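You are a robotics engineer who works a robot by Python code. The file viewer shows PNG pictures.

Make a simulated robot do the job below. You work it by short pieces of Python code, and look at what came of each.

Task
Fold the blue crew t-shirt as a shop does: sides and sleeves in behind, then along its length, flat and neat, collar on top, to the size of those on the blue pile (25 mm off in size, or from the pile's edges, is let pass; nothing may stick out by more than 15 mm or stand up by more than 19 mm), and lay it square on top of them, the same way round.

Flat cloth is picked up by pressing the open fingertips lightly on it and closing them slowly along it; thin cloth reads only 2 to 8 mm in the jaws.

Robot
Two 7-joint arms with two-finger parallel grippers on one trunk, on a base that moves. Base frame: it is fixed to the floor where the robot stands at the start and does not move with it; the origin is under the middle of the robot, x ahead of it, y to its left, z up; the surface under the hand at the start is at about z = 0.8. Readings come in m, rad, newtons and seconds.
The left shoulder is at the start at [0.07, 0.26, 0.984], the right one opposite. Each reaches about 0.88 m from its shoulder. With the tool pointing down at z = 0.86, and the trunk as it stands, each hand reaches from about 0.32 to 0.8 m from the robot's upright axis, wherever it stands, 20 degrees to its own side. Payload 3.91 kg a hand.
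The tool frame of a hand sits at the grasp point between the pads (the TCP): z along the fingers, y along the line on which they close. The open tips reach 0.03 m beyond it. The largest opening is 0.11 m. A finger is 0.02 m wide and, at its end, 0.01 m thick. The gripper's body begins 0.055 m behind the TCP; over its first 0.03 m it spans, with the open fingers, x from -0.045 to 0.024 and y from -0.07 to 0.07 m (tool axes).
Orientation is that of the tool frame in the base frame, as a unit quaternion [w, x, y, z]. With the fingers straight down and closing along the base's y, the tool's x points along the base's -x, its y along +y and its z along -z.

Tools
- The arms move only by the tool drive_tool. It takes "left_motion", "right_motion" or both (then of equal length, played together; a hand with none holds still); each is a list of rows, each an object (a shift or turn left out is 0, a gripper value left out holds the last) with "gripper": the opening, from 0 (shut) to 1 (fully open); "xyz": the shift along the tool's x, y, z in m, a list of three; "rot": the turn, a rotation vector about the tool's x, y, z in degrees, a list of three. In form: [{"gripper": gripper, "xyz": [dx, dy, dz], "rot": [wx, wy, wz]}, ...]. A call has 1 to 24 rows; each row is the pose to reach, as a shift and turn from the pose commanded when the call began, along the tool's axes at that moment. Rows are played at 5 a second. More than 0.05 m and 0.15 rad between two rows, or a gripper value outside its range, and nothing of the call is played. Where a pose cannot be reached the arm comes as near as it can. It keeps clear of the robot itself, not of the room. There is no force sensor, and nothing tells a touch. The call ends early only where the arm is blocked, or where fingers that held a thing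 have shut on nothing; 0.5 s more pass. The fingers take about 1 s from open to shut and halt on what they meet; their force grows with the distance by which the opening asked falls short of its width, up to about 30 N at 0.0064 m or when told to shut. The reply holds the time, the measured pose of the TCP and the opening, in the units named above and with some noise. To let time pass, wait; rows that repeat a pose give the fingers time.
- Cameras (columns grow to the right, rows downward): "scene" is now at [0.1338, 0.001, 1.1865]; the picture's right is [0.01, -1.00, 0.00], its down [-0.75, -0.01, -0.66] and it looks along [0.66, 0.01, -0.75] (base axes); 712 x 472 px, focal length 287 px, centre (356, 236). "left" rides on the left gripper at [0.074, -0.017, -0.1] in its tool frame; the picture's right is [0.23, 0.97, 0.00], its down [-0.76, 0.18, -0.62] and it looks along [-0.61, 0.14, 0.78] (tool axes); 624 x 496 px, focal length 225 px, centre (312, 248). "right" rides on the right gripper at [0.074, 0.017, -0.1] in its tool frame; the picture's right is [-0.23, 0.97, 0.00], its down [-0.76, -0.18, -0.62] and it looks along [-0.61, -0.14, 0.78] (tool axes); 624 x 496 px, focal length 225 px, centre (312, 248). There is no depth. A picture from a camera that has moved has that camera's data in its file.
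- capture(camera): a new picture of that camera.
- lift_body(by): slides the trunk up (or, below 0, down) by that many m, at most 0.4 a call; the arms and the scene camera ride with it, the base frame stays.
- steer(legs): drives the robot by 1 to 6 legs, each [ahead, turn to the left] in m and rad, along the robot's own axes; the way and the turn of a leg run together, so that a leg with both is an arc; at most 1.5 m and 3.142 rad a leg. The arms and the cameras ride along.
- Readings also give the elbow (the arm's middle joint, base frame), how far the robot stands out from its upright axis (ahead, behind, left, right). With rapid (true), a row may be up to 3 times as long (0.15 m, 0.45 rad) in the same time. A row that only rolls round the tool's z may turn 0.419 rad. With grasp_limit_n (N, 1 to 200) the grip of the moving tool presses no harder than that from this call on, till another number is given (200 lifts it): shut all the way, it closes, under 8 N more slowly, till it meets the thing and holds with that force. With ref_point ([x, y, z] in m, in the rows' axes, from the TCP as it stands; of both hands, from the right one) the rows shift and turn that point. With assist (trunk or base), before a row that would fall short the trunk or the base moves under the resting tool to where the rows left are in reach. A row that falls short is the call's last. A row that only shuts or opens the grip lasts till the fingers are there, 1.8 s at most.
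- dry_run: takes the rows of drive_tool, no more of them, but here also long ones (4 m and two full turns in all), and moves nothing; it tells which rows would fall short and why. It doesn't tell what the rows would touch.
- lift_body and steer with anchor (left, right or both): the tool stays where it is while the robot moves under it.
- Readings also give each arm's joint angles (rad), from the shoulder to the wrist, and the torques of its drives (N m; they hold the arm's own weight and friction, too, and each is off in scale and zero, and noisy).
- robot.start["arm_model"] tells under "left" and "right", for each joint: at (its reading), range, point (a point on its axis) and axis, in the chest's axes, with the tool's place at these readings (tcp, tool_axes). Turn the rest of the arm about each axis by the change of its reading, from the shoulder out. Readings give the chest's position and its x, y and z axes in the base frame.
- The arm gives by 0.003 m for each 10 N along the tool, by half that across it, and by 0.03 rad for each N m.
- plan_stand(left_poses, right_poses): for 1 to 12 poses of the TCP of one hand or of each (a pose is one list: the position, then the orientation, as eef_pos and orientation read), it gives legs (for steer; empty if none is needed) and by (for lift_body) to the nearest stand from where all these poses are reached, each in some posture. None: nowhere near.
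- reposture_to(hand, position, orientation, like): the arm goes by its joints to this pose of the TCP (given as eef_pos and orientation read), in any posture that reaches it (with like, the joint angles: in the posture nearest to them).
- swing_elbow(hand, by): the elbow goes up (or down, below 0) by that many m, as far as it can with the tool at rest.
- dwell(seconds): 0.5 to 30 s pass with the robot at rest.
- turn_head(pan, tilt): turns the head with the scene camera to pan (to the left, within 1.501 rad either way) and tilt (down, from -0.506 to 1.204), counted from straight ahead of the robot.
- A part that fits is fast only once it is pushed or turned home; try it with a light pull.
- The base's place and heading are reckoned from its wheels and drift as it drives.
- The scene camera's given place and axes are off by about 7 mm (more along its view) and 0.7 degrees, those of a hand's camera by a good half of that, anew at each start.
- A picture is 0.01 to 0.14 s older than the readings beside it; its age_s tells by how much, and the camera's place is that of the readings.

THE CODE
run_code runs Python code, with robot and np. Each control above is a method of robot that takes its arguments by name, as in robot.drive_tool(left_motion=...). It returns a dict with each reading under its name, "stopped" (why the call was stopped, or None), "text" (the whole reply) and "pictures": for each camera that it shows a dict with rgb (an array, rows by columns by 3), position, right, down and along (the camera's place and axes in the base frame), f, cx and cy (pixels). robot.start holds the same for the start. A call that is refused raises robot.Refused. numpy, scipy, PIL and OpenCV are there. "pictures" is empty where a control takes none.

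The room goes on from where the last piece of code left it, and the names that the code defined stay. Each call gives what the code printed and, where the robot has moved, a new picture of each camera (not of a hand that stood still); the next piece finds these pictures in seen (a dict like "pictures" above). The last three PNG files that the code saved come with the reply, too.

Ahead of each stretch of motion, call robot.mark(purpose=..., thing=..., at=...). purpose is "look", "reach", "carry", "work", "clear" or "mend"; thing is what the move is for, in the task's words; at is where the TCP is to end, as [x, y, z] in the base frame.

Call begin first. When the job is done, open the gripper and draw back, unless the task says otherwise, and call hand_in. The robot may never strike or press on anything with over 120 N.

Request:
begin()

```text
The code runs in /workdir/runs/start0.
clock: 0.0
left_eef_pos: [0.5735, 0.268, 1.0616]
left_orientation: [0.001, 0.0, 1.0, 0.001]
left_grip_width: 0.1099
left_joint angles: [2.487, 0.136, -2.559, 1.103, -1.459, 1.127, 2.11]
left_joint torques: [20.53, -1.66, 3.06, -7.45, -0.03, 0.04, -0.1]
left_elbow: [0.32, 0.295, 1.268]
right_eef_pos: [0.3553, -0.1523, 1.0348]
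right_orientation: [0.001, -0.001, 1.0, 0.0]
right_grip_width: 0.1099
right_joint angles: [2.48, 0.443, -1.571, 2.103, -1.461, 0.902, -3.002]
right_joint torques: [10.36, -1.21, 6.47, -4.36, -0.07, 0.09, 0.0]
right_elbow: [0.288, -0.395, 1.264]
trunk travel left (down, up): [-0.494, 0.446]
robot x, y, heading: [0.0011, 0.0029, 0.003]
stands out: [0.63, 0.28, 0.37, 0.45]
chest position: [0.0002, -0.0, 0.9842]
chest axes: [[1.0, 0.0, -0.0002], [0.0, 1.0, 0.0], [0.0002, 0.0, 1.0]]
head pan, tilt: [0.012, 0.848]
at 0 s; pictures: scene, right, left
```

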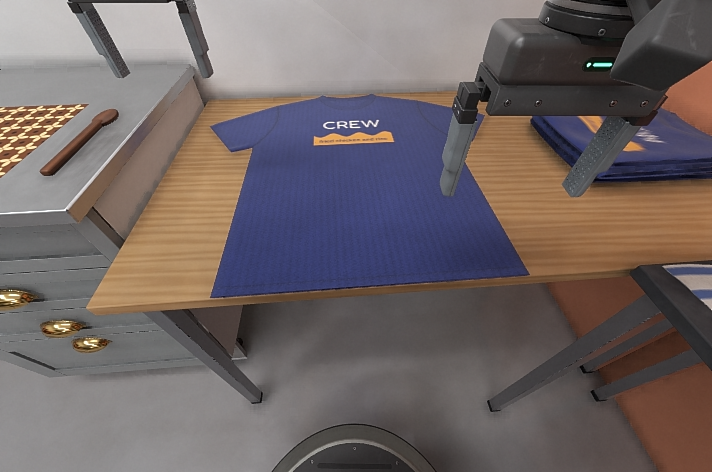

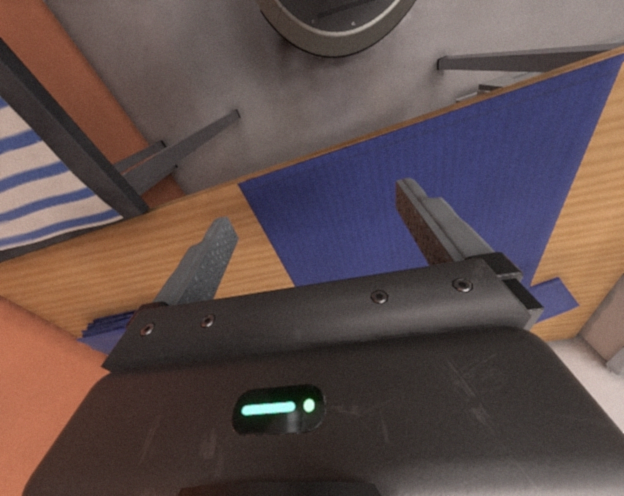

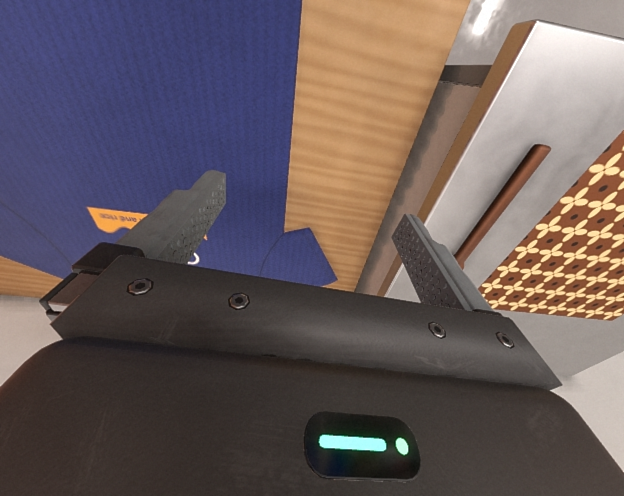

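```python
import numpy as np, cv2
from PIL import Image
s=robot.start
for k,v in s.items():
    if k not in('pictures','text'): print(k,v)
for c,p in s['pictures'].items():
    print(c,{k:v for k,v in p.items() if k!='rgb'})
im=Image.fromarray(s['pictures']['scene']['rgb']); im.resize((im.width*2,im.height*2),Image.LANCZOS).save('s0.png')
```

```text
stopped None
clock 0.0
left_eef_pos [0.5735, 0.268, 1.0616]
left_orientation [0.001, 0.0, 1.0, 0.001]
left_grip_width 0.1099
left_joint angles [2.487, 0.136, -2.559, 1.103, -1.459, 1.127, 2.11]
left_joint torques [20.53, -1.66, 3.06, -7.45, -0.03, 0.04, -0.1]
left_elbow [0.32, 0.295, 1.268]
right_eef_pos [0.3553, -0.1523, 1.0348]
right_orientation [0.001, -0.001, 1.0, 0.0]
right_grip_width 0.1099
right_joint angles [2.48, 0.443, -1.571, 2.103, -1.461, 0.902, -3.002]
right_joint torques [10.36, -1.21, 6.47, -4.36, -0.07, 0.09, 0.0]
right_elbow [0.288, -0.395, 1.264]
trunk travel left (down, up) [-0.494, 0.446]
robot x, y, heading [0.0011, 0.0029, 0.003]
stands out [0.63, 0.28, 0.37, 0.45]
chest position [0.0002, -0.0, 0.9842]
chest axes [[1.0, 0.0, -0.0002], [0.0, 1.0, 0.0], [0.0002, 0.0, 1.0]]
head pan, tilt [0.012, 0.848]
arm_model {'left': {'at': [2.48675, 0.13648, -2.55953, 1.10252, -1.45979, 1.12696, 2.1094], 'range': [[-1.15192, 2.96706], [-0.40143, 2.56563], [-2.56563, 2.56563], [0.03491, 2.51327], [-1.46608, 1.46608], [-2.00713, 2.00713], [-3.00197, 3.00197]], 'point': [[0.0698, 0.1878, 0.0001], [0.0698, 0.2602, 0.0001], [0.1383, 0.2756, 0.0893], [0.3201, 0.2948, 0.2835], [0.5367, 0.2076, 0.3008], [0.5727, 0.2678, 0.2677], [0.5728, 0.2678, 0.2127]], 'axis': [[0.0, -1.0, 0.0], [-0.7932, 0.0, 0.6089], [-0.6033, -0.1361, -0.7858], [0.3669, 0.8275, -0.425], [-0.2186, -0.3673, -0.904], [-0.8581, 0.5136, -0.0011], [-0.0021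, -0.0012, 1.0]], 'slides': [False, False, False, False, False, False, False], 'tcp': [0.5731, 0.268, 0.0777], 'tool_axes': [[-1.0, 0.0008, -0.0021], [0.0008, 1.0, 0.0012], [0.0021, 0.0012, -1.0]]}, 'right': {'at': [2.48029, 0.44401, -1.56992, 2.10295, -1.46032, 0.90251, -3.00197], 'range': [[-1.15192, 2.96706], [-0.40143, 2.56563], [-2.56563, 2.56563], [0.03491, 2.51327], [-1.46608, 1.46608], [-2.00713, 2.00713], [-3.00197, 3.00197]], 'point': [[0.0698, -0.1878, 0.0001], [0.0698, -0.2601, 0.0001], [0.1328, -0.3089, 0.081], [0.2878, -0.3947, 0.2803], [0.2941, -0.1608, 0.2887], [0.3545, -0.1522, 0.2408], [0.3546, -0.1522, 0.1858]], 'axis': [[0.0, -1.0, 0.0], [0.7893, 0.0, -0.614], [0.5545, -0.4296, 0.7128], [-0.7895, -0.0008, 0.6137], [0.6113, 0.088, 0.7865], [-0.1413, 0.99, -0.0009], [0.0028, -0.0005, -1.0]], 'slides': [False, False, False, False, False, False, False], 'tcp': [0.355, -0.1523, 0.0508], 'tool_axes': [[-1.0, -0.0021, -0.0028], [-0.0021, 1.0, -0.0005], [0.0028, -0.0005, -1.0]]}}
scene {'position': array([1.3380e-01, 1.0000e-03, 1.1865e+00]), 'right': array([ 0.0118, -0.9999,  0.    ]), 'down': array([-0.7505, -0.0089, -0.6608]), 'along': array([ 0.6607,  0.0078, -0.7506]), 'f': 287.2, 'cx': 356.0, 'cy': 236.0, 'age_s': 0.03}
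right {'position': array([ 0.2812, -0.1353,  1.1347]), 'right': array([ 0.2249,  0.9744, -0.001 ]), 'down': array([ 0.7609, -0.175 ,  0.6249]), 'along': array([ 0.6087, -0.1413, -0.7807]), 'f': 225.2, 'cx': 312.0, 'cy': 248.0, 'age_s': 0.042}
left {'position': array([0.4993, 0.2509, 1.1612]), 'right': array([-2.266e-01,  9.740e-01,  1.000e-04]), 'down': array([0.7611, 0.177 , 0.6241]), 'along': array([ 0.6079,  0.1415, -0.7813]), 'f': 225.2, 'cx': 312.0, 'cy': 248.0, 'age_s': 0.037}
at 0 s; pictures: s0.png
```

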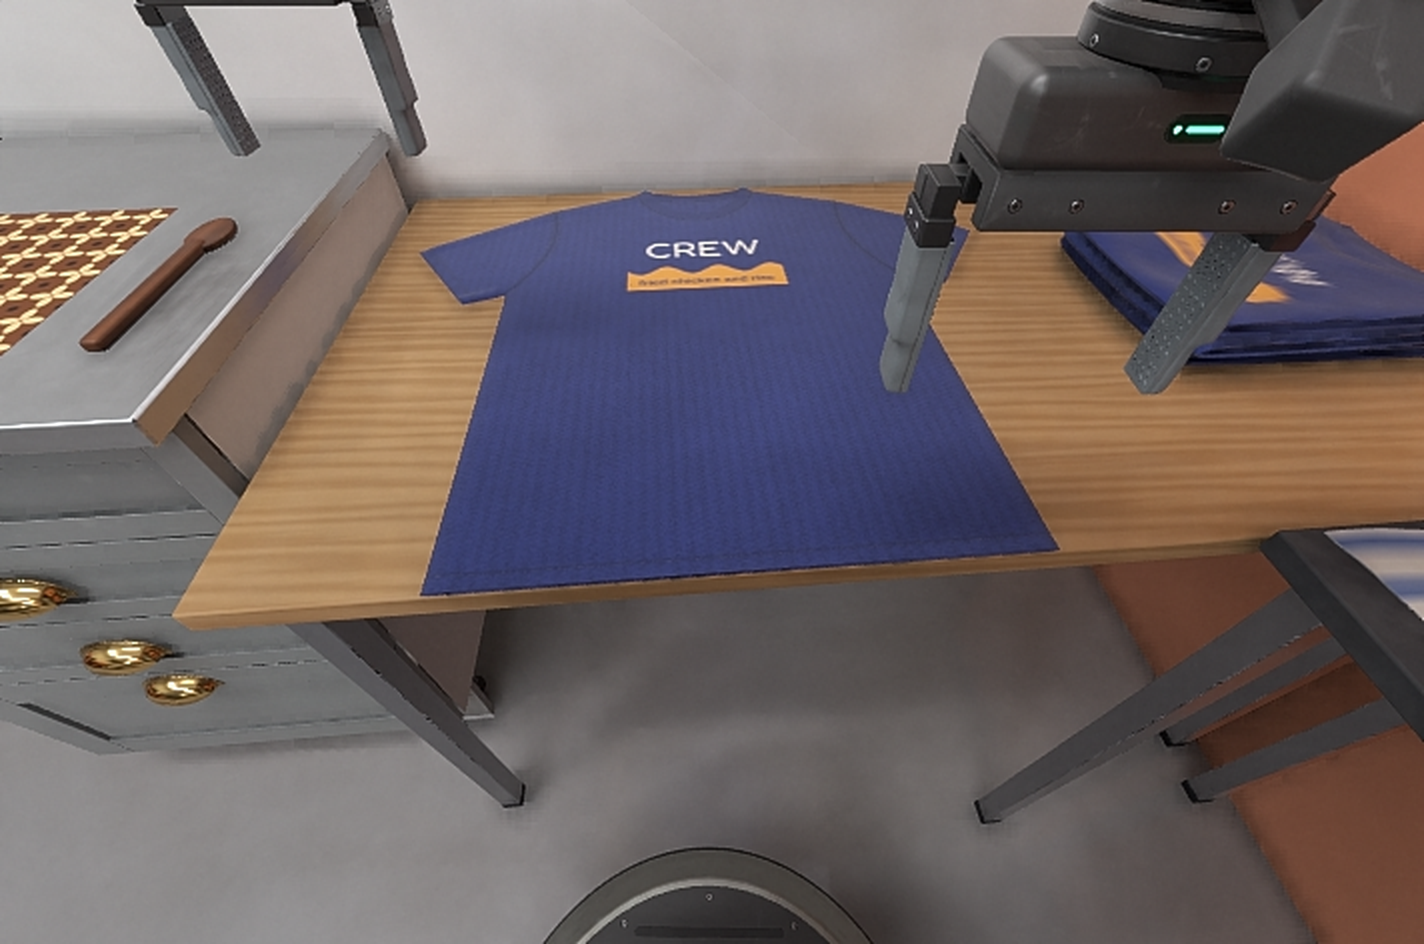

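```python
def ray(p,u,v):
    d=np.array(p['along'])+(u-p['cx'])/p['f']*np.array(p['right'])+(v-p['cy'])/p['f']*np.array(p['down'])
    return np.array(p['position']),d/np.linalg.norm(d)
def bp(p,u,v,z):
    o,d=ray(p,u,v); return o+d*(z-o[2])/d[2]
def proj(p,X):
    X=np.asarray(X,float)-np.array(p['position'])
    zz=X@np.array(p['along'])
    return np.stack([p['cx']+p['f']*(X@np.array(p['right']))/zz,p['cy']+p['f']*(X@np.array(p['down']))/zz],-1)
def tri(obs):
    A=np.zeros((3,3));b=np.zeros(3)
    for p,u,v in obs:
        o,d=ray(p,u,v);M=np.eye(3)-np.outer(d,d);A+=M;b+=M@o
    X=np.linalg.solve(A,b)
    return X,[np.round(proj(p,X)-[u,v],1) for p,u,v in obs]
def crop(p,x0,y0,x1,y1,k,name):
    im=Image.fromarray(p['rgb'][y0:y1,x0:x1]).resize(((x1-x0)*k,(y1-y0)*k),Image.BICUBIC)
    a=np.array(im)
    st=10 if k>=6 else 20
    for x in range((x0+st-1)//st*st,x1,st):
        cv2.line(a,(int((x-x0+.5)*k),0),(int((x-x0+.5)*k),6),(255,255,0),1);cv2.putText(a,str(x),(int((x-x0)*k)-8,18),0,0.35,(255,255,0),1)
    for y in range((y0+st-1)//st*st,y1,st):
        cv2.line(a,(0,int((y-y0+.5)*k)),(6,int((y-y0+.5)*k)),(255,255,0),1);cv2.putText(a,str(y),(8,int((y-y0)*k)+6),0,0.35,(255,255,0),1)
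    Image.fromarray(a).save(name)
def ortho(p,z,xr,yr,res=0.001,name=None,grid=0.05,gain=1.0):
    xs=np.arange(xr[1],xr[0],-res);ys=np.arange(yr[1],yr[0],-res)
    X,Y=np.meshgrid(xs,ys,indexing='ij')
    P=np.stack([X,Y,np.full_like(X,z)],-1)
    uv=proj(p,P).astype(np.float32)
    a=cv2.remap(p['rgb'],uv[...,0]-0.5,uv[...,1]-0.5,cv2.INTER_CUBIC)
    a[((P-np.array(p['position']))@np.array(p['along']))<0.01]=0
    a=np.clip(a.astype(float)*gain,0,255).astype(np.uint8)
    if name:
        b=a.copy()
        for x in np.arange(np.ceil(xr[0]/grid)*grid,xr[1],grid):
            r=int(round((xr[1]-x)/res));cv2.line(b,(0,r),(b.shape[1],r),(255,255,255),1)
        for y in np.arange(np.ceil(yr[0]/grid)*grid,yr[1],grid):
            c=int(round((yr[1]-y)/res));cv2.line(b,(c,0),(c,b.shape[0]),(255,255,255),1)
        b=(0.8*a+0.2*b).astype(np.uint8)
        for x in np.arange(np.ceil(xr[0]/grid)*grid,xr[1],grid):
            r=int(round((xr[1]-x)/res));cv2.putText(b,'%.2f'%x,(2,r+4),0,0.4,(255,255,0),1)
        for y in np.arange(np.ceil(yr[0]/grid)*grid,yr[1],grid):
            c=int(round((yr[1]-y)/res));cv2.putText(b,'%.2f'%y,(c-16,12),0,0.35,(255,255,0),1)
        Image.fromarray(b).save(name)
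    return a
P0=s['pictures']
S,R,L=P0['scene'],P0['right'],P0['left']
print('hem R',tri([(S,529,274.5),(R,238,184)]))
print('hem L',tri([(S,210.5,297.5),(R,622,54)]))
print('armpit L',tri([(S,252.5,148),(L,284,232)]))
print('sleeve L low',tri([(S,231,152),(L,310,227.5),(R,559,278)]))
print('sleeve L tip',tri([(S,210,126.5),(L,338,282),(R,579,305)]))
print('print LL',tri([(S,313.5,146),(L,207,238)]), tri([(S,394.5,142),(L,86,207)]))
ortho(S,0.8,(0.25,1.15),(-0.9,0.6),res=0.00125,name='o.png')
```

```text
hem R (array([ 0.39513618, -0.27778778,  0.79741039]), [array([2. , 0.9]), array([1.9, 0.7])])
hem L (array([0.35436759, 0.23039186, 0.7814793 ]), [array([1.3, 2.1]), array([2.8, 2. ])])
armpit L (array([0.74610136, 0.25551079, 0.80909859]), [array([ 0.6, -0.4]), array([ 0.8, -0.4])])
sleeve L low (array([0.7354921 , 0.30189404, 0.80116851]), [array([2.6, 0.8]), array([-0. ,  1.8]), array([ 3.5, -1.2])])
sleeve L tip (array([0.8736723 , 0.40460735, 0.79155629]), [array([2.2, 1. ]), array([1.1, 0.1]), array([2. , 0.9])])
print LL (array([0.80011077, 0.11251662, 0.79088303]), [array([ 2.2, -3.2]), array([ 4. , -3.3])]) (array([ 0.76941024, -0.08567618,  0.81322108]), [array([ 0.2, -0.3]), array([ 0.4, -0.3])])
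at 0 s; pictures: o.png
```

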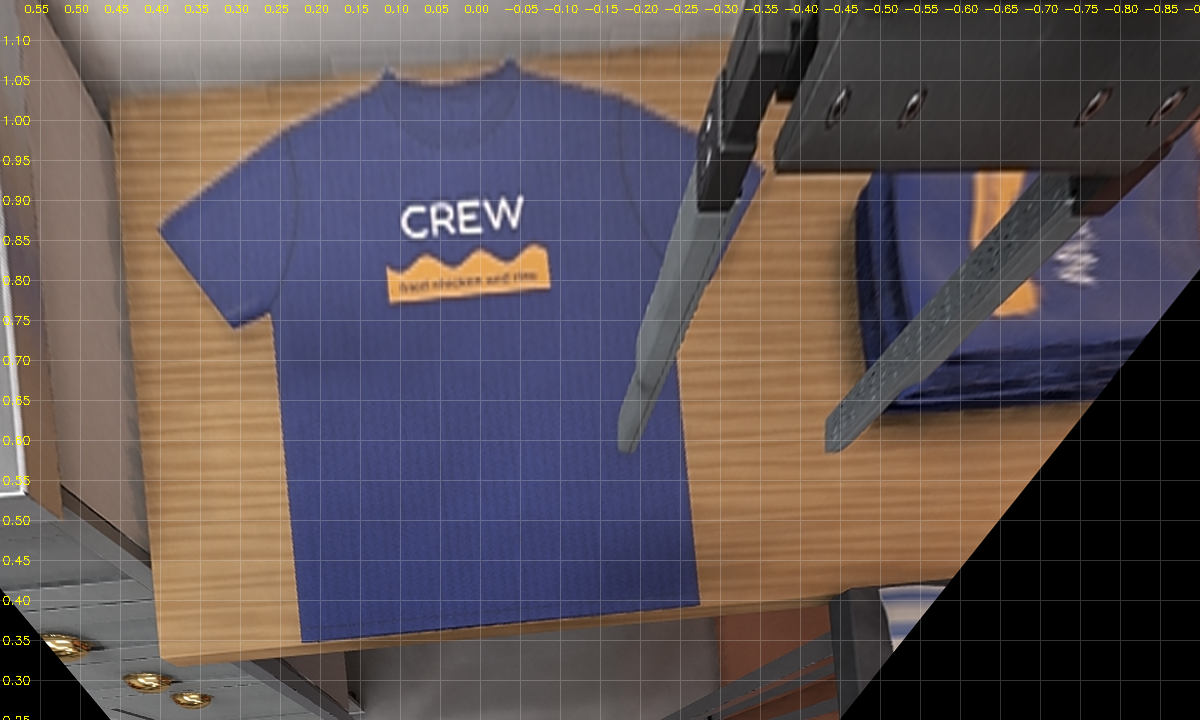

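```python
import time,os
print(os.cpu_count())
for n,(u,v,z) in dict(tleg=(257,402,0),cleg1=(492,409,0),cleg2=(597,399,0),leg3=(585,372,0),basefront=(355,424,0.2),wallbase=(540,285,0),wallbase2=(655,470,0),cab=(245,358,0),cab2=(50,377,0)).items():
    print(n,np.round(bp(S,u,v,z),3))
print('chair corner',tri([(S,632,272),(R,148,213)]))
print('cab corner',tri([(S,66,210),(L,533,20)]))
print('cleg',tri([(S,492,409),(R,238,114)]))
print('tleg',tri([(S,257,402),(R,438,64)]))
crop(S,510,90,712,200,6,'c1.png')
crop(R,60,280,180,380,8,'c2.png')
crop(S,195,80,500,200,4,'c3.png')
```

```text
2
tleg [0.367 0.365 0.   ]
cleg1 [ 0.355 -0.486  0.   ]
cleg2 [ 0.392 -0.881  0.   ]
leg3 [ 0.485 -0.884  0.   ]
basefront [0.275 0.006 0.2  ]
wallbase [ 0.876 -0.871  0.   ]
wallbase2 [ 0.19  -0.957  0.   ]
cab [0.522 0.45  0.   ]
cab2 [0.442 1.181 0.   ]
chair corner (array([ 0.41197999, -0.46126768,  0.78503727]), [array([1.6, 0.2]), array([1.4, 0. ])])
cab corner (array([0.4285878 , 0.41941186, 0.90234033]), [array([0.3, 0. ]), array([ 0.5, -0.2])])
cleg (array([ 0.36401665, -0.50175929, -0.04268904]), [array([-0.4, -0.3]), array([-0.4, -0.2])])
tleg (array([ 0.39433983,  0.40789122, -0.14491108]), [array([0.3, 0.4]), array([0.3, 0.3])])
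at 0 s; pictures: c1.png, c2.png, c3.png
```

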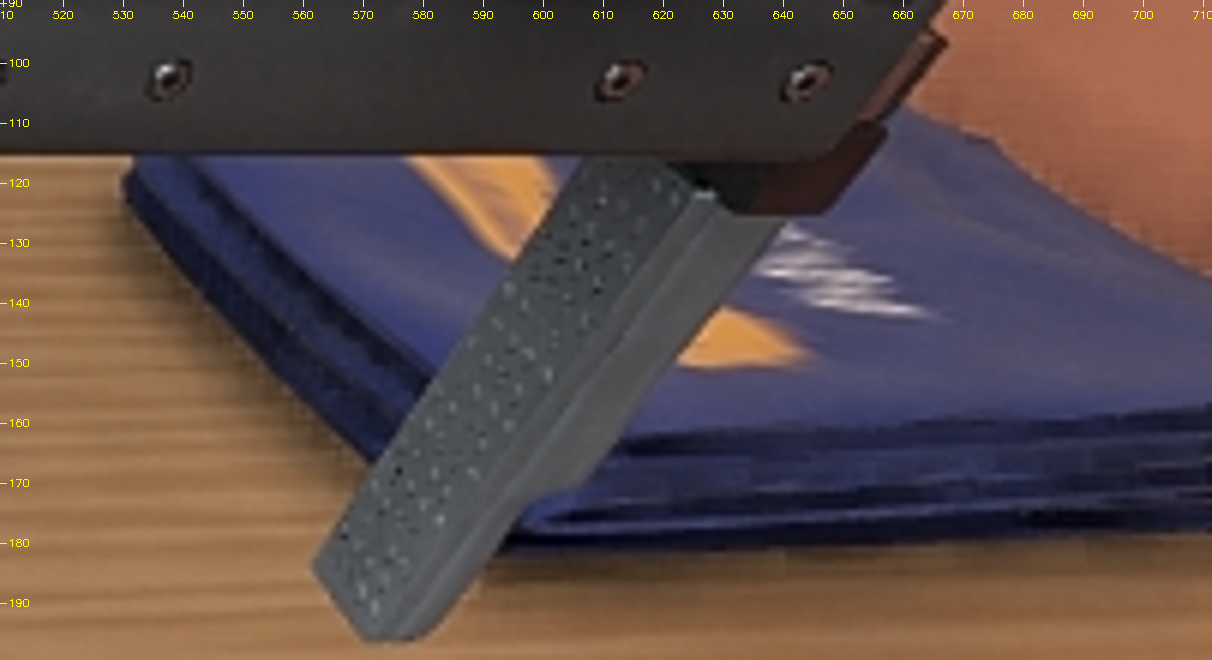

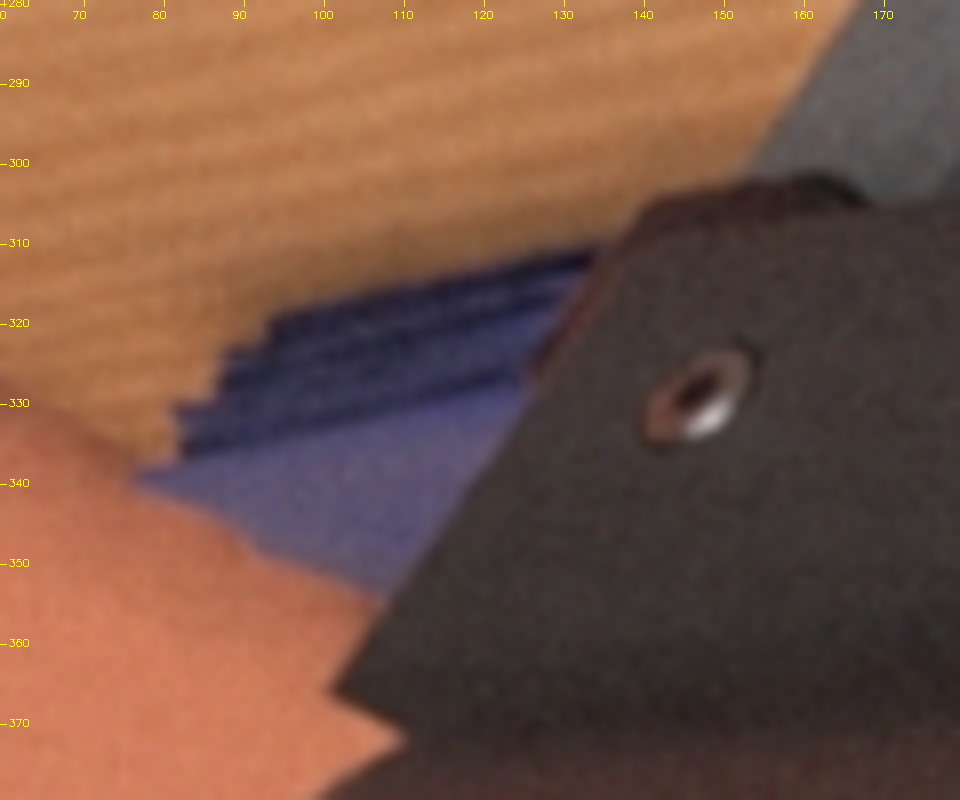

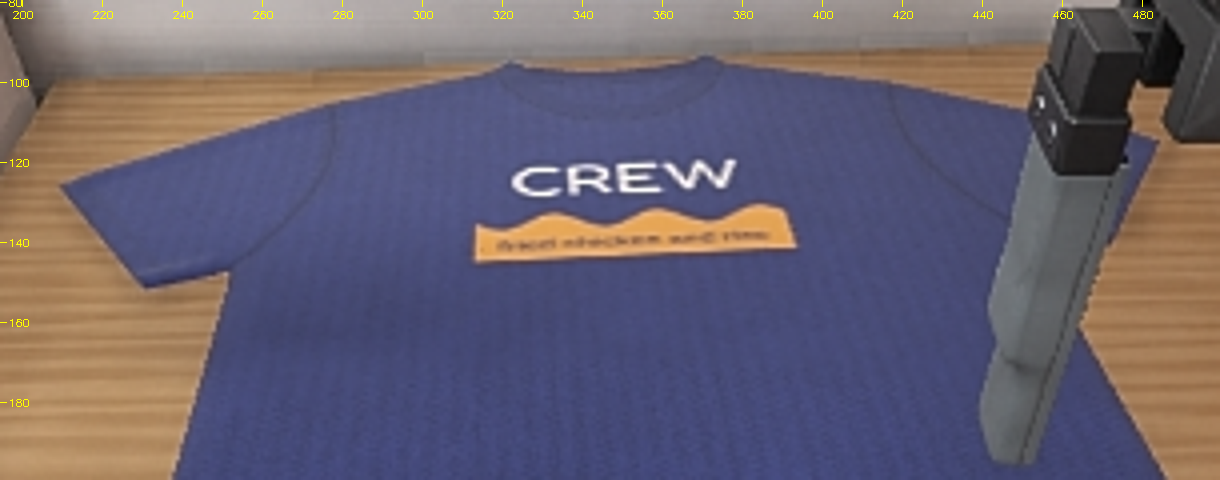

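```python
from scipy.spatial.transform import Rotation as Rot
from scipy.optimize import least_squares
AM=s['arm_model']
def rodr(a,t):
    K=np.array([[0,-a[2],a[1]],[a[2],0,-a[0]],[-a[1],a[0],0]]);return np.eye(3)+np.sin(t)*K+(1-np.cos(t))*K@K
for h in AM:
    m=AM[h]; m['A']=np.array(m['axis']);m['A']/=np.linalg.norm(m['A'],axis=1)[:,None];m['P']=np.array(m['point']);m['lo']=np.array(m['range'])[:,0];m['hi']=np.array(m['range'])[:,1]
def fk(h,q,full=False):
    m=AM[h];Rm=np.eye(3);t=np.zeros(3);pts=[];ax=[]
    for i in range(7):
        pts.append(Rm@m['P'][i]+t);ax.append(Rm@m['A'][i])
        Ri=rodr(m['A'][i],q[i]-m['at'][i]);ti=m['P'][i]-Ri@m['P'][i]
        t=Rm@ti+t;Rm=Rm@Ri
    p=Rm@np.array(m['tcp'])+t;Ro=Rm@np.array(m['tool_axes']).T
    return (p,Ro,np.array(pts),np.array(ax)) if full else (p,Ro)
def ik(h,p,Rt,q0,it=60,marg=0.02):
    m=AM[h];q=np.array(q0,float);lo=m['lo']+marg;hi=m['hi']-marg;q=np.clip(q,lo,hi)
    for k in range(it):
        pc,Rc,pts,ax=fk(h,q,True)
        e=np.r_[p-pc,0.3*Rot.from_matrix(Rt@Rc.T).as_rotvec()]
        if np.linalg.norm(e)<2e-4:break
        J=np.vstack([np.cross(ax,pc-pts).T,0.3*ax.T])
        fr=np.ones(7)
        for _ in range(3):
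            Jf=J*fr;dq=Jf.T@np.linalg.solve(Jf@Jf.T+4e-4*np.eye(6),e)
            bad=((q<=lo+1e-9)&(dq<0))|((q>=hi-1e-9)&(dq>0))
            if not bad.any():break
            fr[bad]=0
        dq*=min(1,0.3/(np.abs(dq).max()+1e-9));q=np.clip(q+dq,lo,hi)
    return q,np.linalg.norm(e)
def Rz(a):return Rot.from_euler('z',a,degrees=True).as_matrix()
def Rx(a):return Rot.from_euler('x',a,degrees=True).as_matrix()
def Ry(a):return Rot.from_euler('y',a,degrees=True).as_matrix()
DOWN=np.diag([-1.,1,-1])
def quat(Rm):
    x,y,z,w=Rot.from_matrix(Rm).as_quat();return [float(w),float(x),float(y),float(z)]
def mat(q):return Rot.from_quat([q[1],q[2],q[3],q[0]]).as_matrix()
for h in AM:
    p,Ro,pts,ax=fk(h,AM[h]['at'],True);print(h,p,np.round(np.linalg.norm(np.diff(pts,axis=0),axis=1),3))
crop(S,195,260,330,315,8,'c1.png')
crop(L,250,200,360,300,8,'c2.png')
crop(R,215,120,400,220,6,'c3.png')
```

```text
left [0.5731 0.268  0.0777] [0.072 0.114 0.267 0.234 0.078 0.055]
right [ 0.355  -0.1523  0.0508] [0.072 0.114 0.267 0.234 0.078 0.055]
at 0 s; pictures: c1.png, c2.png, c3.png
```

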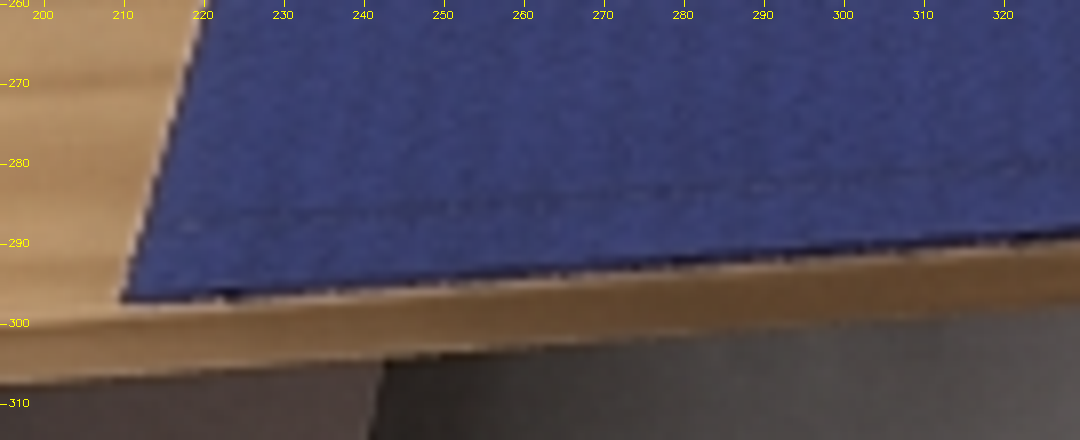

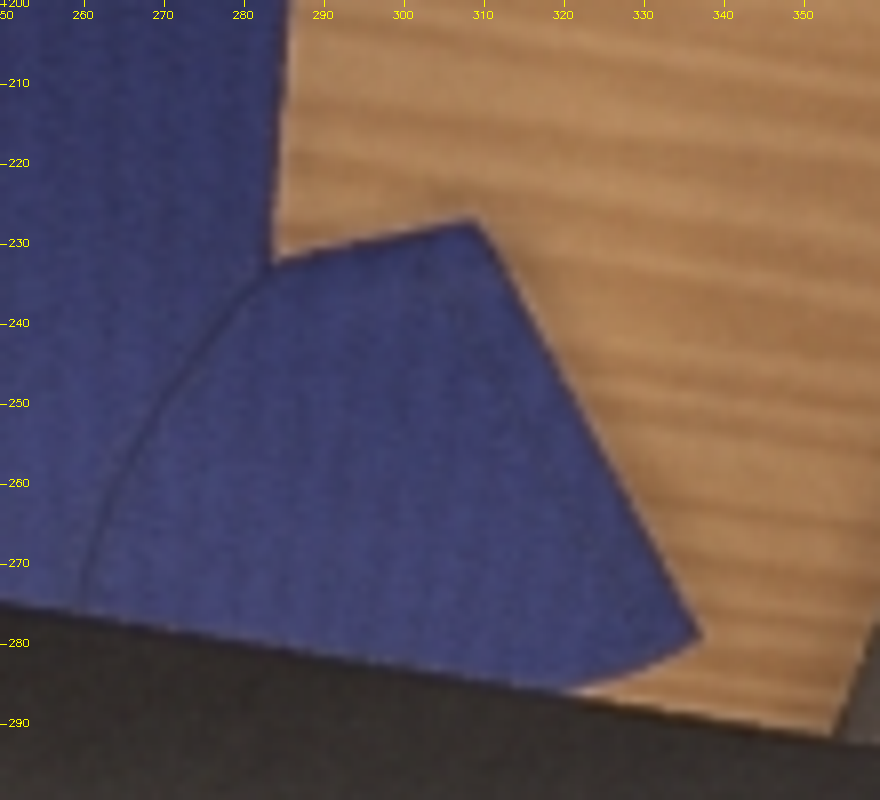

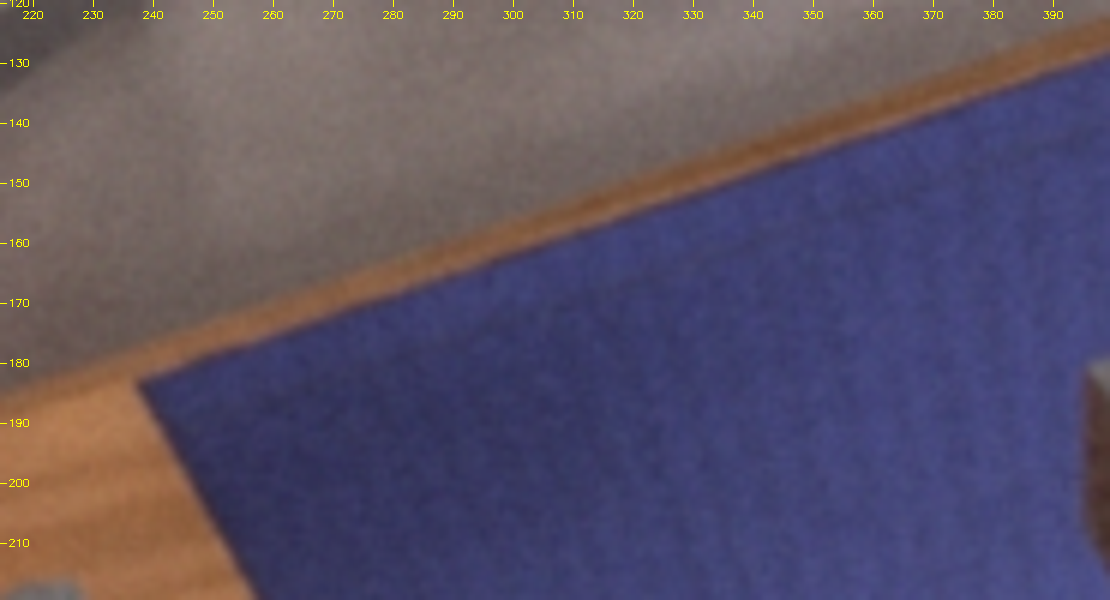

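```python
ZT=0.80
for n,(u,v,z) in dict(hemL=(210.5,297.5,ZT),hemR=(529,274.5,ZT),colL=(322,96,ZT),colR=(371,94,ZT),tipL=(210,126.5,ZT),tipR=(484.5,115,ZT),pitL=(252,147.5,ZT),lowL=(231,152,ZT),cabback=(190,65,0.902),tfarL=(207,100,ZT),tnearL=(87,308,ZT),pnl=(593,181,ZT),pfl=(531,123,ZT)).items():
    print(n,np.round(bp(S,u,v,z),3))
print(bp(R,93,320,ZT),bp(R,76,339,0.85),bp(R,133,311,ZT))
YAW=5.3;O=np.array([0.372,-0.026,0])
def sh(s_,l,z):return O+Rz(YAW)@np.array([s_,l,0])+[0,0,z]
def foldpath(side,s_,tilt,flip):
    out=[]
    for l,z,roll in [(0.135,0.83,0),(0.10,0.93,0),(0.0,1.05,0),(-0.09,1.09,0),(0,0.98,10),(0.08,0.9,25),(0.15,0.84,35)]:
        Rt=Rz(YAW)@Rx(-side*roll)@Ry(-tilt)@DOWN@Rz(180*flip)
        out.append((sh(s_,side*l,z),Rt))
    return out
def tochest(p,Rt,st):
    bx,by,hd,lift=st;Rb=Rz(hd);return Rb.T@(p-np.array([bx,by,0.9842+lift])),Rb.T@Rt
rng=np.random.default_rng(0)
def evalpath(h,path,st,n=10):
    m=AM[h];best=(-9,None)
    for k in range(n):
        q=np.array(m['at']) if k==0 else rng.uniform(m['lo'],m['hi'])
        qs=[];ok=True
        for p,Rt in path:
            pc,Rc=tochest(p,Rt,st);q,e=ik(h,pc,Rc,q,marg=0.08)
            if e>1e-3: ok=False;break
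            qs.append(q)
        if ok:
            qs=np.array(qs);sc=-np.abs(np.diff(qs,axis=0)).max()
            if sc>best[0]:best=(sc,qs)
    return best
t=time.time()
for st in [(0.12,0,0,0.15),(0.18,0,0,0.15),(0.12,-0.02,-20,0.15),(0.15,-0.03,-25,0.15),(0.12,0.05,-35,0.15),(0.08,0.0,-35,0.15)]:
    res=[]
    for side in (1,-1):
        res.append([round(evalpath('left',foldpath(side,0.64,tl,0),st,5)[0],2) for tl in (0,15,30)])
        res.append([round(evalpath('right',foldpath(side,0.03,tl,fl),st,5)[0],2) for tl,fl in ((0,0),(-15,0),(0,1),(-15,1))])
    print(st,res,round(time.time()-t))
```

```text
hemL [0.348 0.223 0.8  ]
hemR [ 0.395 -0.273  0.8  ]
colL [1.059 0.119 0.8  ]
colR [ 1.075 -0.035  0.8  ]
tipL [0.863 0.404 0.8  ]
tipR [ 0.938 -0.356  0.8  ]
pitL [0.761 0.264 0.8  ]
lowL [0.741 0.31  0.8  ]
cabback [1.011 0.472 0.902]
tfarL [1.026 0.47  0.8  ]
tnearL [0.328 0.398 0.8  ]
pnl [ 0.638 -0.504  0.8  ]
pfl [ 0.893 -0.47   0.8  ]
[ 0.64667633 -0.79601402  0.8       ] [ 0.64871864 -0.80130299  0.85      ] [ 0.63676049 -0.668948    0.8       ]
(0.12, 0, 0, 0.15) [[-9, -9, -9], [-9, -9, -9, -9], [-9, -9, -9], [-9, -9, -9, -9]] 1
(0.18, 0, 0, 0.15) [[-9, -9, -9], [-9, -9, -9, -9], [-9, -9, -9], [-9, -9, -9, -9]] 2
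(0.12, -0.02, -20, 0.15) [[-9, -9, -9], [-9, -9, -9, -9], [-9, -9, -9], [-9, -9, -9, -9]] 3
(0.15, -0.03, -25, 0.15) [[-9, -9, np.float64(-0.42)], [-9, -9, -9, -9], [-9, -9, -9], [-9, -9, -9, -9]] 4
(0.12, 0.05, -35, 0.15) [[-9, -9, np.float64(-0.54)], [-9, -9, -9, -9], [-9, -9, -9], [-9, -9, -9, -9]] 5
(0.08, 0.0, -35, 0.15) [[-9, -9, np.float64(-1.01)], [-9, -9, -9, -9], [-9, -9, -9], [-9, -9, -9, -9]] 5
at 0 s; pictures: none, as the robot has not moved
```

```python
def feas(h,pc,Rc,n=6,marg=0.05):
    m=AM[h]
    for k in range(n):
        q=np.array(m['at']) if k==0 else rng.uniform(m['lo'],m['hi'])
        q,e=ik(h,pc,Rc,q,it=40,marg=marg)
        if e<1e-3:return q
    return None
t=time.time()
xs=np.arange(0.9,0.09,-0.08);ys=np.arange(0.4,-0.61,-0.1)
for zc in (-0.45,-0.3,-0.15,0.0,0.1):
    print('right, z rel',zc,'cols y',np.round(ys,1))
    for x in xs:
        row=''
        for tl in (-30,0,30):
            row+=''.join('#' if feas('right',np.array([x,y,zc]),Ry(-tl)@DOWN,4) is not None else '.' for y in ys)+'   '
        print('%.2f'%x,row)
print(time.time()-t)
```

```text
right, z rel -0.45 cols y [ 0.4  0.3  0.2  0.1  0.  -0.1 -0.2 -0.3 -0.4 -0.5 -0.6]
0.90 ...........   ...........   ...........   
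0.82 ...........   ...........   ...........   
0.74 ...........   ...........   .....#.#.#.   
0.66 ...........   .....#####.   ....######.   
0.58 .....#.##..   .....##.###   ....#######   
0.50 .....#....#   ....###...#   ...####.###   
0.42 ....##.#.#.   ....#.#...#   ..#.#######   
0.34 ...##.#..#.   ...###.#.#.   ..###...###   
0.26 ...###..##.   ....###.#.#   ..##...####   
0.18 ...###...#.   ....##..###   ....#...###   
0.10 ...######.#   .....#..###   .....#..###   
right, z rel -0.3 cols y [ 0.4  0.3  0.2  0.1  0.  -0.1 -0.2 -0.3 -0.4 -0.5 -0.6]
0.90 ...........   ...........   ...........   
0.82 ...........   ...........   ......##...   
0.74 ...........   ...........   ....##.####   
0.66 ...........   ....#.#..##   ...#.##.#..   
0.58 ...........   ......##..#   ....#######   
0.50 ....##..#..   ....#.#.###   ...###.####   
0.42 ....###...#   ...###.####   ....##..#.#   
0.34 ...###..##.   ...####..#.   .........##   
0.26 ...####..##   ....#....##   ..........#   
0.18 ...##....##   ..........#   ..........#   
0.10 ....#....##   ..........#   ..........#   
right, z rel -0.15 cols y [ 0.4  0.3  0.2  0.1  0.  -0.1 -0.2 -0.3 -0.4 -0.5 -0.6]
0.90 ...........   ...........   ...........   
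0.82 ...........   ...........   .....####..   
0.74 ...........   .....#..#..   ....##.#.##   
0.66 ...........   ....#.#####   ...####...#   
0.58 ...........   .....#.####   ...###.####   
0.50 ....#..#.##   ...#####.#.   ...####..##   
0.42 ...###...#.   ...###..#.#   ....##...##   
0.34 ...###..###   ...###..###   ....#.....#   
0.26 ...###..#..   ...##....##   ..........#   
0.18 ...##.....#   ...........   ..........#   
0.10 ...........   ..........#   ...........   
right, z rel 0.0 cols y [ 0.4  0.3  0.2  0.1  0.  -0.1 -0.2 -0.3 -0.4 -0.5 -0.6]
0.90 ...........   ...........   ...........   
0.82 ...........   ...........   .......##..   
0.74 ...........   ...........   .....#..###   
0.66 ...........   ...........   .......##.#   
0.58 ...........   .........#.   ....#...#.#   
0.50 ...###..#.#   ....#.#.###   ...###..#.#   
0.42 ...###.....   ...###.#.##   ...####.###   
0.34 ...###.....   ...####.###   ...##....#.   
0.26 ...########   ...###..##.   ...##....##   
0.18 ...###....#   ...##.....#   ...##.....#   
0.10 ...##.....#   ...##......   ....#......   
right, z rel 0.1 cols y [ 0.4  0.3  0.2  0.1  0.  -0.1 -0.2 -0.3 -0.4 -0.5 -0.6]
0.90 ...........   ...........   ...........   
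0.82 ...........   ...........   ...........   
0.74 ...........   ...........   .......#...   
0.66 ...........   ...........   .......#.##   
0.58 ...........   ...........   ....#.#..##   
0.50 ....#...#..   ....#...#..   ...##....##   
0.42 ...###..#.#   ...#..#.#..   ...###.####   
0.34 ...##...###   ...##.....#   ...####.#..   
0.26 ..####...#.   ...#####..#   ...###.....   
0.18 ..#####....   ...####.##.   ....##...##   
0.10 ..#####....   ...####....   .....#.....   
53.54528498649597
at 0 s; pictures: none, as the robot has not moved
```

```python
def P7(p,Rt):return [float(v) for v in p]+quat(Rt)
for side in (1,-1):
  for far in ('left','right'):
    for tf,tn,fl in ((0,0,0),(25,0,0),(25,-20,0),(25,0,1),(35,-20,1)):
        a=[P7(*x) for x in foldpath(side,0.64,tf,0)];b=[P7(*x) for x in foldpath(side,0.04,tn,fl)]
        t=time.time()
        try:
            r=robot.plan_stand(left_poses=a if far=='left' else b,right_poses=b if far=='left' else a)
            print(side,far,tf,tn,fl,{k:v for k,v in r.items() if k in('legs','by','text')} if r else r,round(time.time()-t,1))
        except Exception as e: print(side,far,tf,tn,fl,'ERR',e)
```

```text
1 left 0 0 0 {'text': 'legs: None\nby: None', 'legs': None, 'by': None} 0.2
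1 left 25 0 0 {'text': 'legs: None\nby: None', 'legs': None, 'by': None} 0.2
1 left 25 -20 0 {'text': 'legs: None\nby: None', 'legs': None, 'by': None} 0.2
1 left 25 0 1 {'text': 'legs: None\nby: None', 'legs': None, 'by': None} 0.2
1 left 35 -20 1 {'text': 'legs: None\nby: None', 'legs': None, 'by': None} 0.2
1 right 0 0 0 {'text': 'legs: None\nby: None', 'legs': None, 'by': None} 0.2
1 right 25 0 0 {'text': 'legs: None\nby: None', 'legs': None, 'by': None} 0.2
1 right 25 -20 0 {'text': 'legs: None\nby: None', 'legs': None, 'by': None} 0.2
1 right 25 0 1 {'text': 'legs: None\nby: None', 'legs': None, 'by': None} 0.2
1 right 35 -20 1 {'text': 'legs: None\nby: None', 'legs': None, 'by': None} 0.2
-1 left 0 0 0 {'text': 'legs: None\nby: None', 'legs': None, 'by': None} 0.2
-1 left 25 0 0 {'text': 'legs: None\nby: None', 'legs': None, 'by': None} 0.2
-1 left 25 -20 0 {'text': 'legs: None\nby: None', 'legs': None, 'by': None} 0.2
-1 left 25 0 1 {'text': 'legs: None\nby: None', 'legs': None, 'by': None} 0.2
-1 left 35 -20 1 {'text': 'legs: None\nby: None', 'legs': None, 'by': None} 0.2
-1 right 0 0 0 {'text': 'legs: None\nby: None', 'legs': None, 'by': None} 0.2
-1 right 25 0 0 {'text': 'legs: None\nby: None', 'legs': None, 'by': None} 0.2
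-1 right 25 -20 0 {'text': 'legs: None\nby: None', 'legs': None, 'by': None} 0.2
-1 right 25 0 1 {'text': 'legs: None\nby: None', 'legs': None, 'by': None} 0.2
-1 right 35 -20 1 {'text': 'legs: None\nby: None', 'legs': None, 'by': None} 0.2
at 0 s; pictures: scene
```

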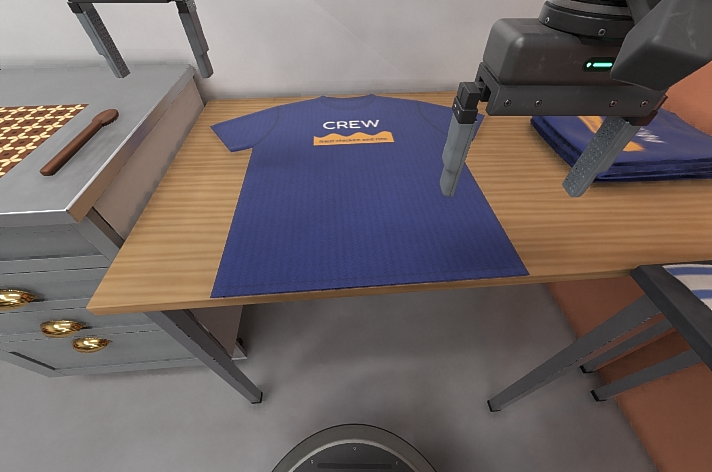

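```python
robot.mark(purpose="look",thing="blue pile",at=[0.355,-0.152,1.035])
r=robot.turn_head(pan=-1.0,tilt=0.85)
print(r['text'])
r2=robot.capture(camera='scene');S1=r2['pictures']['scene']
print({k:v for k,v in S1.items() if k!='rgb'})
im=Image.fromarray(S1['rgb']); im.resize((im.width*2,im.height*2),Image.LANCZOS).save('s1.png')
import shutil;print(shutil.which('gcc'),shutil.which('cc'),shutil.which('g++'))
```

```text
clock: 1.7
left_eef_pos: [0.5735, 0.268, 1.0616]
left_orientation: [0.001, 0.0, 1.0, 0.001]
left_grip_width: 0.1099
left_joint angles: [2.487, 0.136, -2.559, 1.103, -1.459, 1.127, 2.11]
left_joint torques: [19.63, -1.4, 2.84, -7.16, -0.14, 0.01, -0.06]
left_elbow: [0.32, 0.295, 1.268]
right_eef_pos: [0.3553, -0.1523, 1.0348]
right_orientation: [0.001, -0.001, 1.0, 0.0]
right_grip_width: 0.1099
right_joint angles: [2.48, 0.443, -1.571, 2.103, -1.461, 0.902, -3.002]
right_joint torques: [10.6, -1.37, 6.6, -4.23, -0.03, 0.03, 0.07]
right_elbow: [0.288, -0.395, 1.264]
trunk travel left (down, up): [-0.494, 0.446]
robot x, y, heading: [0.0011, 0.0029, 0.003]
stands out: [0.63, 0.28, 0.37, 0.45]
chest position: [0.0002, -0.0, 0.9842]
chest axes: [[1.0, 0.0, -0.0002], [0.0, 1.0, 0.0], [0.0002, 0.0, 1.0]]
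head pan, tilt: [-1.002, 0.848]
{'position': array([ 0.0952, -0.0704,  1.1865]), 'right': array([-8.422e-01, -5.392e-01,  1.000e-04]), 'down': array([-0.4048,  0.632 , -0.6609]), 'along': array([ 0.3563, -0.5566, -0.7505]), 'f': 287.2, 'cx': 356.0, 'cy': 236.0, 'age_s': 0.033}
None None None
at 2 s; pictures: scene, s1.png
```

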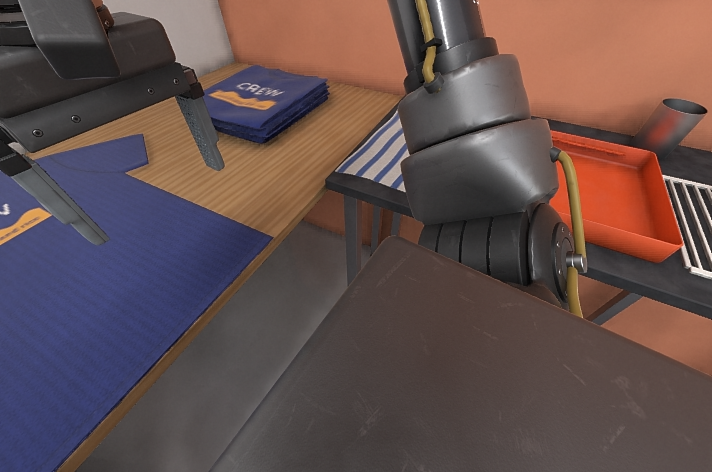

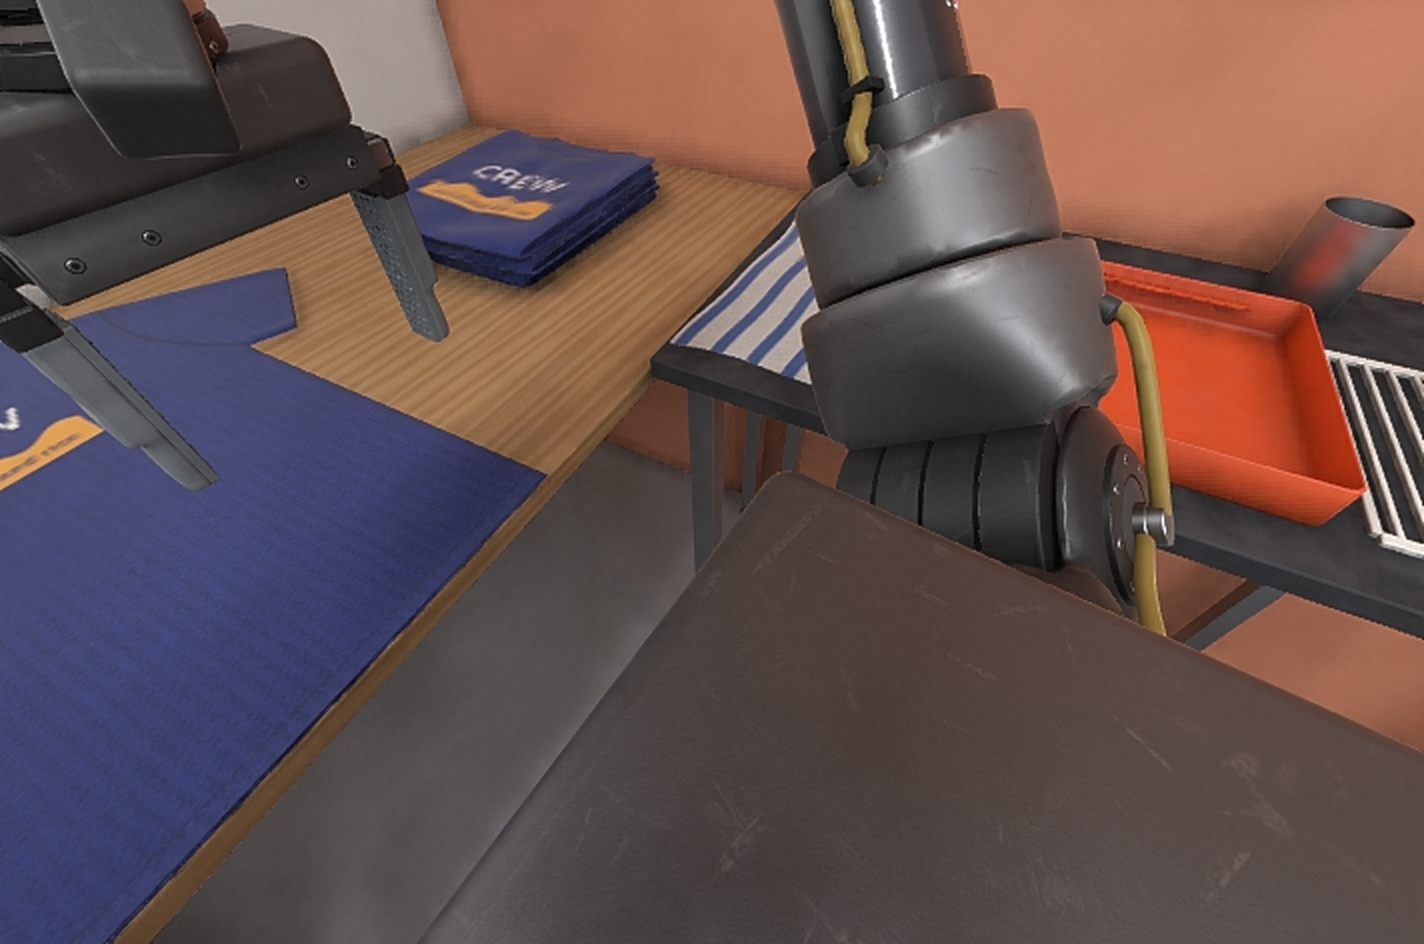

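```python
caps=[robot.capture(camera='scene')['pictures']['scene']['rgb'].astype(float) for _ in range(4)]
S1=dict(S1);S1['rgb']=np.mean(caps,0).astype(np.uint8)
G=dict(S1);G['rgb']=(255*(S1['rgb']/255.)**0.65).astype(np.uint8)
crop(G,190,50,350,160,8,'c1.png')
ortho(S1,0.85,(0.5,1.1),(-1.0,-0.35),res=0.0007,name='o.png',gain=1.5)
for z in (1.03,1.05,1.07): print('chest',z,[np.round(bp(S1,u,v,z),3) for u,v in((390,235),(215,470),(711,380))])
for n,(u,v,z) in dict(hemR=(273,237,ZT),pitR=(124.5,172.5,ZT),lowR=(149,164,ZT),tipR=(143,134,ZT),sidec=(326,179,0.785),sideb=(711,307,0.785),tfarR=(236,62,ZT),tnearR=(402,95,ZT)).items():
    print(n,np.round(bp(S1,u,v,z),3))
```

```text
chest 1.03 [array([ 0.149, -0.201,  1.03 ]), array([ 0.149, -0.043,  1.03 ]), array([-0.033, -0.202,  1.03 ])]
chest 1.05 [array([ 0.142, -0.184,  1.05 ]), array([ 0.142, -0.047,  1.05 ]), array([-0.017, -0.185,  1.05 ])]
chest 1.07 [array([ 0.135, -0.167,  1.07 ]), array([ 0.135, -0.05 ,  1.07 ]), array([-0.   , -0.168,  1.07 ])]
hemR [ 0.402 -0.275  0.8  ]
pitR [ 0.814 -0.238  0.8  ]
lowR [ 0.799 -0.286  0.8  ]
tipR [ 0.938 -0.356  0.8  ]
sidec [ 0.435 -0.476  0.785]
sideb [-0.25  -0.539  0.785]
tfarR [ 1.148 -0.859  0.8  ]
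tnearR [ 0.476 -0.935  0.8  ]
at 2 s; pictures: c1.png, o.png
```

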